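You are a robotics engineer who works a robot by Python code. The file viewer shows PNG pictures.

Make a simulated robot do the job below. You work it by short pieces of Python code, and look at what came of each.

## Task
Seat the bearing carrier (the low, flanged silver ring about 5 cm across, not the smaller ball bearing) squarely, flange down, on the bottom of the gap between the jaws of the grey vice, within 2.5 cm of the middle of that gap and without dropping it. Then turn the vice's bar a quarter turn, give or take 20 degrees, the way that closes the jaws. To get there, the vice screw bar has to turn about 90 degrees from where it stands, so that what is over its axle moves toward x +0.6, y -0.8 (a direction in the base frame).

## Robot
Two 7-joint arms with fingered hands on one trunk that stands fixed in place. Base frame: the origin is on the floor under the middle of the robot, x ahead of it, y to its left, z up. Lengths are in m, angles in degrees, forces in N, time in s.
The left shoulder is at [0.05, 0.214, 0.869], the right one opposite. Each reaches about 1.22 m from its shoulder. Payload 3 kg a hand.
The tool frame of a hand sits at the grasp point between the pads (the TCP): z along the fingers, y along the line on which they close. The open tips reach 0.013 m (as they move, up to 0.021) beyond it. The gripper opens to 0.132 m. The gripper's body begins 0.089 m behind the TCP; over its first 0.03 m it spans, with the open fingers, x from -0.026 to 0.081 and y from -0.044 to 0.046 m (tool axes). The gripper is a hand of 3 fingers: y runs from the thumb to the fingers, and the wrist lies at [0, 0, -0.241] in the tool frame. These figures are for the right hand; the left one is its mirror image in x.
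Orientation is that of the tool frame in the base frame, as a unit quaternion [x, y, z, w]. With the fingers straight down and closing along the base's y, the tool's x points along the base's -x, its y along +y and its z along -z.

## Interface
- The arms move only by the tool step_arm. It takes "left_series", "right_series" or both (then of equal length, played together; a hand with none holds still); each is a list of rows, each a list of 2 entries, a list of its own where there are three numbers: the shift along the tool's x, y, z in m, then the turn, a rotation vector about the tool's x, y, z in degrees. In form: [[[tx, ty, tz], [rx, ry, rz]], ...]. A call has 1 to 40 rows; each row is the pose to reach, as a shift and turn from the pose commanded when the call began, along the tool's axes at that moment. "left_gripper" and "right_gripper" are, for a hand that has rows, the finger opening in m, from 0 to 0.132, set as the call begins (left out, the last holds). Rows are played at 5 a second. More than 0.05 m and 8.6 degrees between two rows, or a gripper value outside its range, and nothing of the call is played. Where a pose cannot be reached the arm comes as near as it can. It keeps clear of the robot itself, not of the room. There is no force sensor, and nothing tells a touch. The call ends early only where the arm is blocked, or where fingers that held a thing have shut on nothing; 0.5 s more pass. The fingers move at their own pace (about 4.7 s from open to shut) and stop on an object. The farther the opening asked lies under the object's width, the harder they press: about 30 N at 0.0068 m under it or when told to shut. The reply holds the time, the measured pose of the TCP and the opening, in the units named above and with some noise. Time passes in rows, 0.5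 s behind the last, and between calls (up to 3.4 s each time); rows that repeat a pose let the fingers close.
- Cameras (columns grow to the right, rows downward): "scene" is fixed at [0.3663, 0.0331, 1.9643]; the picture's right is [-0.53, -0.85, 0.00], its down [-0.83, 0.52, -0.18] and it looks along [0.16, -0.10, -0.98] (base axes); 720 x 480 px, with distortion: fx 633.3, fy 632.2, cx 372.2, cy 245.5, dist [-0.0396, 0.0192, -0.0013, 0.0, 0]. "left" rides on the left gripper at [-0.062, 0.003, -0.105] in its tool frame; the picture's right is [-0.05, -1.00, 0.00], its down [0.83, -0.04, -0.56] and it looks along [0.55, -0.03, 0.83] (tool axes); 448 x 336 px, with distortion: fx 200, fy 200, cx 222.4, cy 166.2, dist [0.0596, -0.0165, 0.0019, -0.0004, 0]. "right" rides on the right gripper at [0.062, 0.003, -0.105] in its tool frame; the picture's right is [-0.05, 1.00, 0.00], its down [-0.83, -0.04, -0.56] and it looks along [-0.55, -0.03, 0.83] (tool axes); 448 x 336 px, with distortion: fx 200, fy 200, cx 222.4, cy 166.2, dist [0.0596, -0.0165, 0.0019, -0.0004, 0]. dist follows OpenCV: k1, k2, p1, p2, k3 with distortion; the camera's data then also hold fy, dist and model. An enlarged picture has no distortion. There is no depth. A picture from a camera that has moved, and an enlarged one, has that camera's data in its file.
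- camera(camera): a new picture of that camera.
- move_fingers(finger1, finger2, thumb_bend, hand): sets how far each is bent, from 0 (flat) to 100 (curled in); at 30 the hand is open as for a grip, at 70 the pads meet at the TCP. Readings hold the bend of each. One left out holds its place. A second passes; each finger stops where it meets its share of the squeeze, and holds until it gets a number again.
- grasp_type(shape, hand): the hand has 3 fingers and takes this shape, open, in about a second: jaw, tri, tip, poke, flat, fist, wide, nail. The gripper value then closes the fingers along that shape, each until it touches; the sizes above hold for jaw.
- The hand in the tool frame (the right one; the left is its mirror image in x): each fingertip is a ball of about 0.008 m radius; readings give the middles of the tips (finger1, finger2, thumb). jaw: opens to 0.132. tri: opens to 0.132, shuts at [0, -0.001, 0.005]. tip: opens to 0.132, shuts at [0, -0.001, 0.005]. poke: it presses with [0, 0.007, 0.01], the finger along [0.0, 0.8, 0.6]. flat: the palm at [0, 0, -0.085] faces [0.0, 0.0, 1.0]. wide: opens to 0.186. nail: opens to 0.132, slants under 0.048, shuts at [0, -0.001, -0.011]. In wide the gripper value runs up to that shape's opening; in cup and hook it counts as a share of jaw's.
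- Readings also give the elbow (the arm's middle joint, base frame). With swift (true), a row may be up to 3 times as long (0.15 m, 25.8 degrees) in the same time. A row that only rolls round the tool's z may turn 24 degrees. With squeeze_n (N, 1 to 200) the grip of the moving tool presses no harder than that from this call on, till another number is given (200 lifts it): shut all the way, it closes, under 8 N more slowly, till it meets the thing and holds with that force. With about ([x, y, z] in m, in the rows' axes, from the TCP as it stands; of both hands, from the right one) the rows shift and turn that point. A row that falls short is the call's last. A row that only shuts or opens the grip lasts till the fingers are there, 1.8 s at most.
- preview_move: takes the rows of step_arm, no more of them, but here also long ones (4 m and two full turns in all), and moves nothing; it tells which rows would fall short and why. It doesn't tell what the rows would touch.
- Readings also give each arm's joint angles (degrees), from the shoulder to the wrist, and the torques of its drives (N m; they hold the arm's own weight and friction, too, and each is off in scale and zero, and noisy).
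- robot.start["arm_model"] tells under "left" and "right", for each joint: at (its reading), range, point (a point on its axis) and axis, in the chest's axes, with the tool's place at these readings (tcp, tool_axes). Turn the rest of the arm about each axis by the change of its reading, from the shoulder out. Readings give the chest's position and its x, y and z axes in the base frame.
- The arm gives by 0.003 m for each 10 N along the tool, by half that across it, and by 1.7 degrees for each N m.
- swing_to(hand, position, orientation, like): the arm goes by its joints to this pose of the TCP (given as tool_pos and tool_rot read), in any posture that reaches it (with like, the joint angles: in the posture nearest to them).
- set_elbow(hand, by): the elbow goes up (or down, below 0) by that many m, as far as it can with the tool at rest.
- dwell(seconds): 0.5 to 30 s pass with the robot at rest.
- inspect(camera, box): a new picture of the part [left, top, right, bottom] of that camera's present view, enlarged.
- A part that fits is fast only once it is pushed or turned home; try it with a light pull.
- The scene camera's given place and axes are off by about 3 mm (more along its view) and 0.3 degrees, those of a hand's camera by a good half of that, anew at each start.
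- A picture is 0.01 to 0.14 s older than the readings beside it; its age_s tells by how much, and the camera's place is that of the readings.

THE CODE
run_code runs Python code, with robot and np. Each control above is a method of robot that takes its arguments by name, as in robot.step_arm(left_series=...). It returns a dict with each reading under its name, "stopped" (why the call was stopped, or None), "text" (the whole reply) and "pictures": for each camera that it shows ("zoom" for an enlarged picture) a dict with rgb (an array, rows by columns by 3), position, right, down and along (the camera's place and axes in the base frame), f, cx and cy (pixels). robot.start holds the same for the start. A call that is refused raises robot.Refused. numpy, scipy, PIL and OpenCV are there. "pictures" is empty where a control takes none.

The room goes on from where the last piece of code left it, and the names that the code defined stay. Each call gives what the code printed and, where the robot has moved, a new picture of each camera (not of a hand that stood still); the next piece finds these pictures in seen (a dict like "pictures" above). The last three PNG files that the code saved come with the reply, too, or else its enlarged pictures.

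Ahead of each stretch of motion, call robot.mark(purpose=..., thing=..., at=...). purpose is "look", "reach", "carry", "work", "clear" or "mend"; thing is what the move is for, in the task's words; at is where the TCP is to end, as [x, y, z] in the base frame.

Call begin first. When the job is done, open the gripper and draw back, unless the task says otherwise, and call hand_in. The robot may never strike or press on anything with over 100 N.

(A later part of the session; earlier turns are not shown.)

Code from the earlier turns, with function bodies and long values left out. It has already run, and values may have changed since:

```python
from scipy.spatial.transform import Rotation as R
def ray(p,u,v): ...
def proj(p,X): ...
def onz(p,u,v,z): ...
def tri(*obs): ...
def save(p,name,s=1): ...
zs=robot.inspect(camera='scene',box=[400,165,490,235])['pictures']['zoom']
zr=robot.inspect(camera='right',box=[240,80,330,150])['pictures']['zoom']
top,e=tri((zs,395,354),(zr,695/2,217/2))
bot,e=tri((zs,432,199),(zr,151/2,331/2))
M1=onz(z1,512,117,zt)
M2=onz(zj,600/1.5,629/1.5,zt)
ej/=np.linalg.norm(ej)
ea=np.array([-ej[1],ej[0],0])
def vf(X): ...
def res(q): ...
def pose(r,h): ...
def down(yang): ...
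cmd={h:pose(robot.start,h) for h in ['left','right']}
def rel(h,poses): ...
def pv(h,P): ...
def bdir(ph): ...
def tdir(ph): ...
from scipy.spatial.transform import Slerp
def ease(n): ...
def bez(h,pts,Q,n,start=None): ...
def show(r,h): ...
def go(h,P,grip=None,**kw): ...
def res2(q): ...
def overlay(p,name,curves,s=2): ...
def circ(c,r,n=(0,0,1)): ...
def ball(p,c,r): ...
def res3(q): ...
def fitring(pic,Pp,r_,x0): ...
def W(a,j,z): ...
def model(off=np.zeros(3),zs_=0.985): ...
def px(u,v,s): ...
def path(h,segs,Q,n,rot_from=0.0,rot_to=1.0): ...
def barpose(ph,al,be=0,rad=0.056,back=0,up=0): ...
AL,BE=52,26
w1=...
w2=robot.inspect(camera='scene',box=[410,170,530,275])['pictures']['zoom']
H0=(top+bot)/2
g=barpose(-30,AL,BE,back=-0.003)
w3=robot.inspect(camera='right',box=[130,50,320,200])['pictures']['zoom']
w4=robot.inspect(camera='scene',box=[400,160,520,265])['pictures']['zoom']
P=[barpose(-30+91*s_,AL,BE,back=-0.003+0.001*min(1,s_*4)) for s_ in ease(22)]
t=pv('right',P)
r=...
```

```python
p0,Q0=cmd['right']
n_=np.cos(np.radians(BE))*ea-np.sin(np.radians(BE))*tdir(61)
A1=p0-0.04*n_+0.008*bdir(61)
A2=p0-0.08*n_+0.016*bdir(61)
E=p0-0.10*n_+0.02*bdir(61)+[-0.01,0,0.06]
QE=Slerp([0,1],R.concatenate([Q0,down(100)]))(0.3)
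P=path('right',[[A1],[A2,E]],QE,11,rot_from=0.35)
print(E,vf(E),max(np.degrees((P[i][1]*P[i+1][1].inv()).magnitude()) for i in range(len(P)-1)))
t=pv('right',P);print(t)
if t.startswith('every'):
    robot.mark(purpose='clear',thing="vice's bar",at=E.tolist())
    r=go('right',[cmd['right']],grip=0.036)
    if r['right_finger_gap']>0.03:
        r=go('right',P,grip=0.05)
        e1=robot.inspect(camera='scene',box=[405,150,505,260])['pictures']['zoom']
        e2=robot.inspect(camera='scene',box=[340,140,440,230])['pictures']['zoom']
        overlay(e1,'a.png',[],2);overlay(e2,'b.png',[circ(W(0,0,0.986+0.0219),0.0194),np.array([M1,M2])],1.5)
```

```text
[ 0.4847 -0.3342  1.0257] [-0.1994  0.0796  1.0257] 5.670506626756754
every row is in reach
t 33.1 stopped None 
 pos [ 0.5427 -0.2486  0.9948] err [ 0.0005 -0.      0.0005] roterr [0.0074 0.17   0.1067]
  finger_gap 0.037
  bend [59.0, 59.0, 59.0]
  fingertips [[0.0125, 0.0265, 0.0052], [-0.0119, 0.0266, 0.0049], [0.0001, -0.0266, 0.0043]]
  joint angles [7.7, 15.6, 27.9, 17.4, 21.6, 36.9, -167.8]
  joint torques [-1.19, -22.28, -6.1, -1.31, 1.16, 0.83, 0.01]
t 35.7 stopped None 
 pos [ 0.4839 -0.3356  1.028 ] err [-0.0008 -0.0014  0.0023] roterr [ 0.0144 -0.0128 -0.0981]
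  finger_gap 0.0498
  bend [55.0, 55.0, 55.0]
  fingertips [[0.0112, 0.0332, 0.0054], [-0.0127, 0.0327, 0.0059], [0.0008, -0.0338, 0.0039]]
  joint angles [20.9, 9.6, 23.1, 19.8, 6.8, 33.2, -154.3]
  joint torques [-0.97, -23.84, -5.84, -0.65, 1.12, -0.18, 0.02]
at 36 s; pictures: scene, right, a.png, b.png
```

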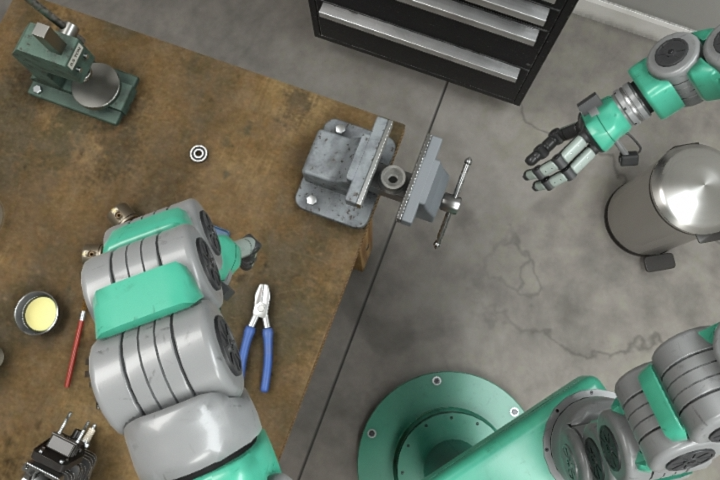

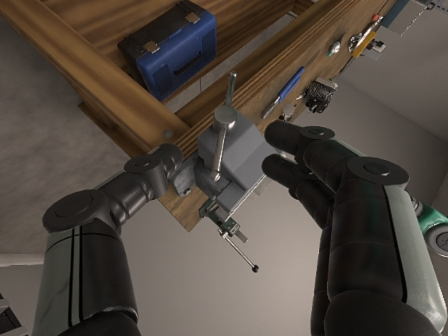

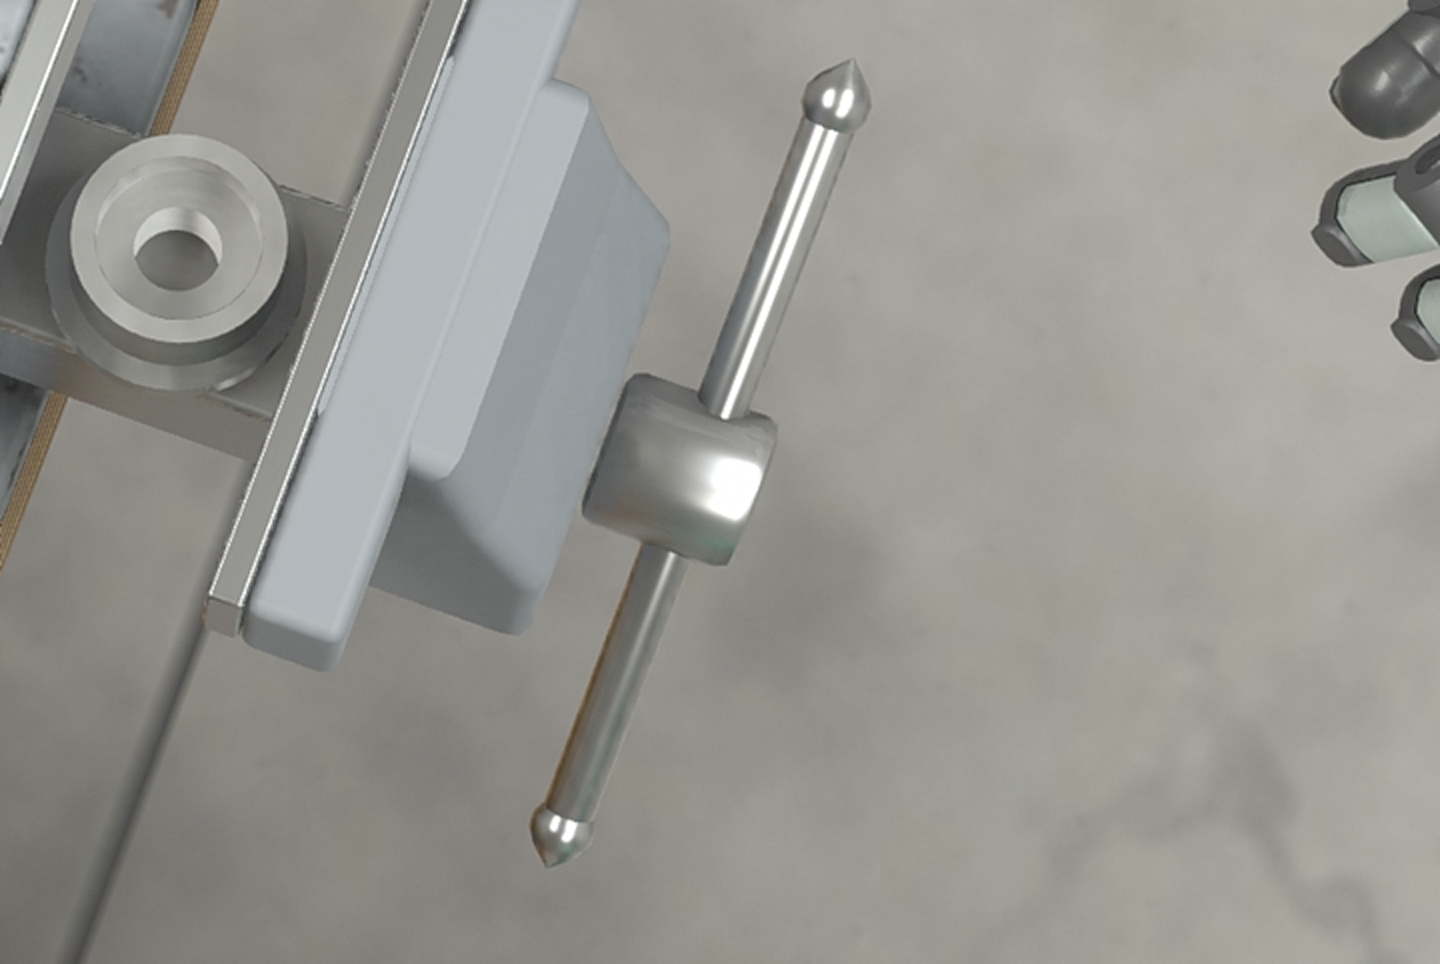

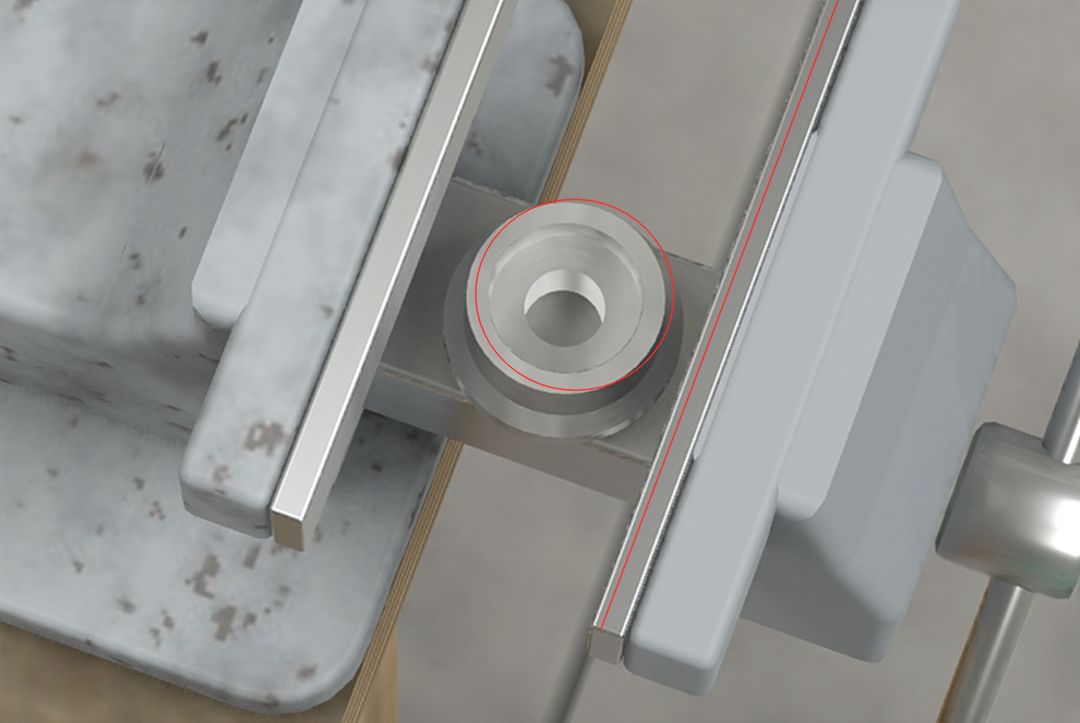

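```python
pr=seen['right']
a,ea_=tri((e1,*px(837,100,2)),(pr,216,177));b,eb_=tri((e1,*px(561,831,2)),(pr,233,74))
d=a-b;d0=top-bot
print(vf(a),ea_,vf(b),eb_,np.linalg.norm(d))
print('turn',np.degrees(np.arctan2(d@ej,d[2])-np.arctan2(d0@ej,d0[2])))
print('carrier',vf(onz(e2,*px(566,297,1.5),1.008)),'jaw',vf(onz(e2,593/1.5,626/1.5,1.048))-vf(M2))
```

```text
[-0.1007  0.0635  1.0116] [0.0004 0.0004] [-0.1024 -0.063   0.9254] [0.0014 0.0014] 0.15309411394286654
turn 85.8169396920102
carrier [ 0.0013 -0.0012  1.008 ] jaw [0.0014 0.0001 0.    ]
at 36 s; pictures: none, as the robot has not moved
```

Request:
hand_in()

```text
Handed in.
```

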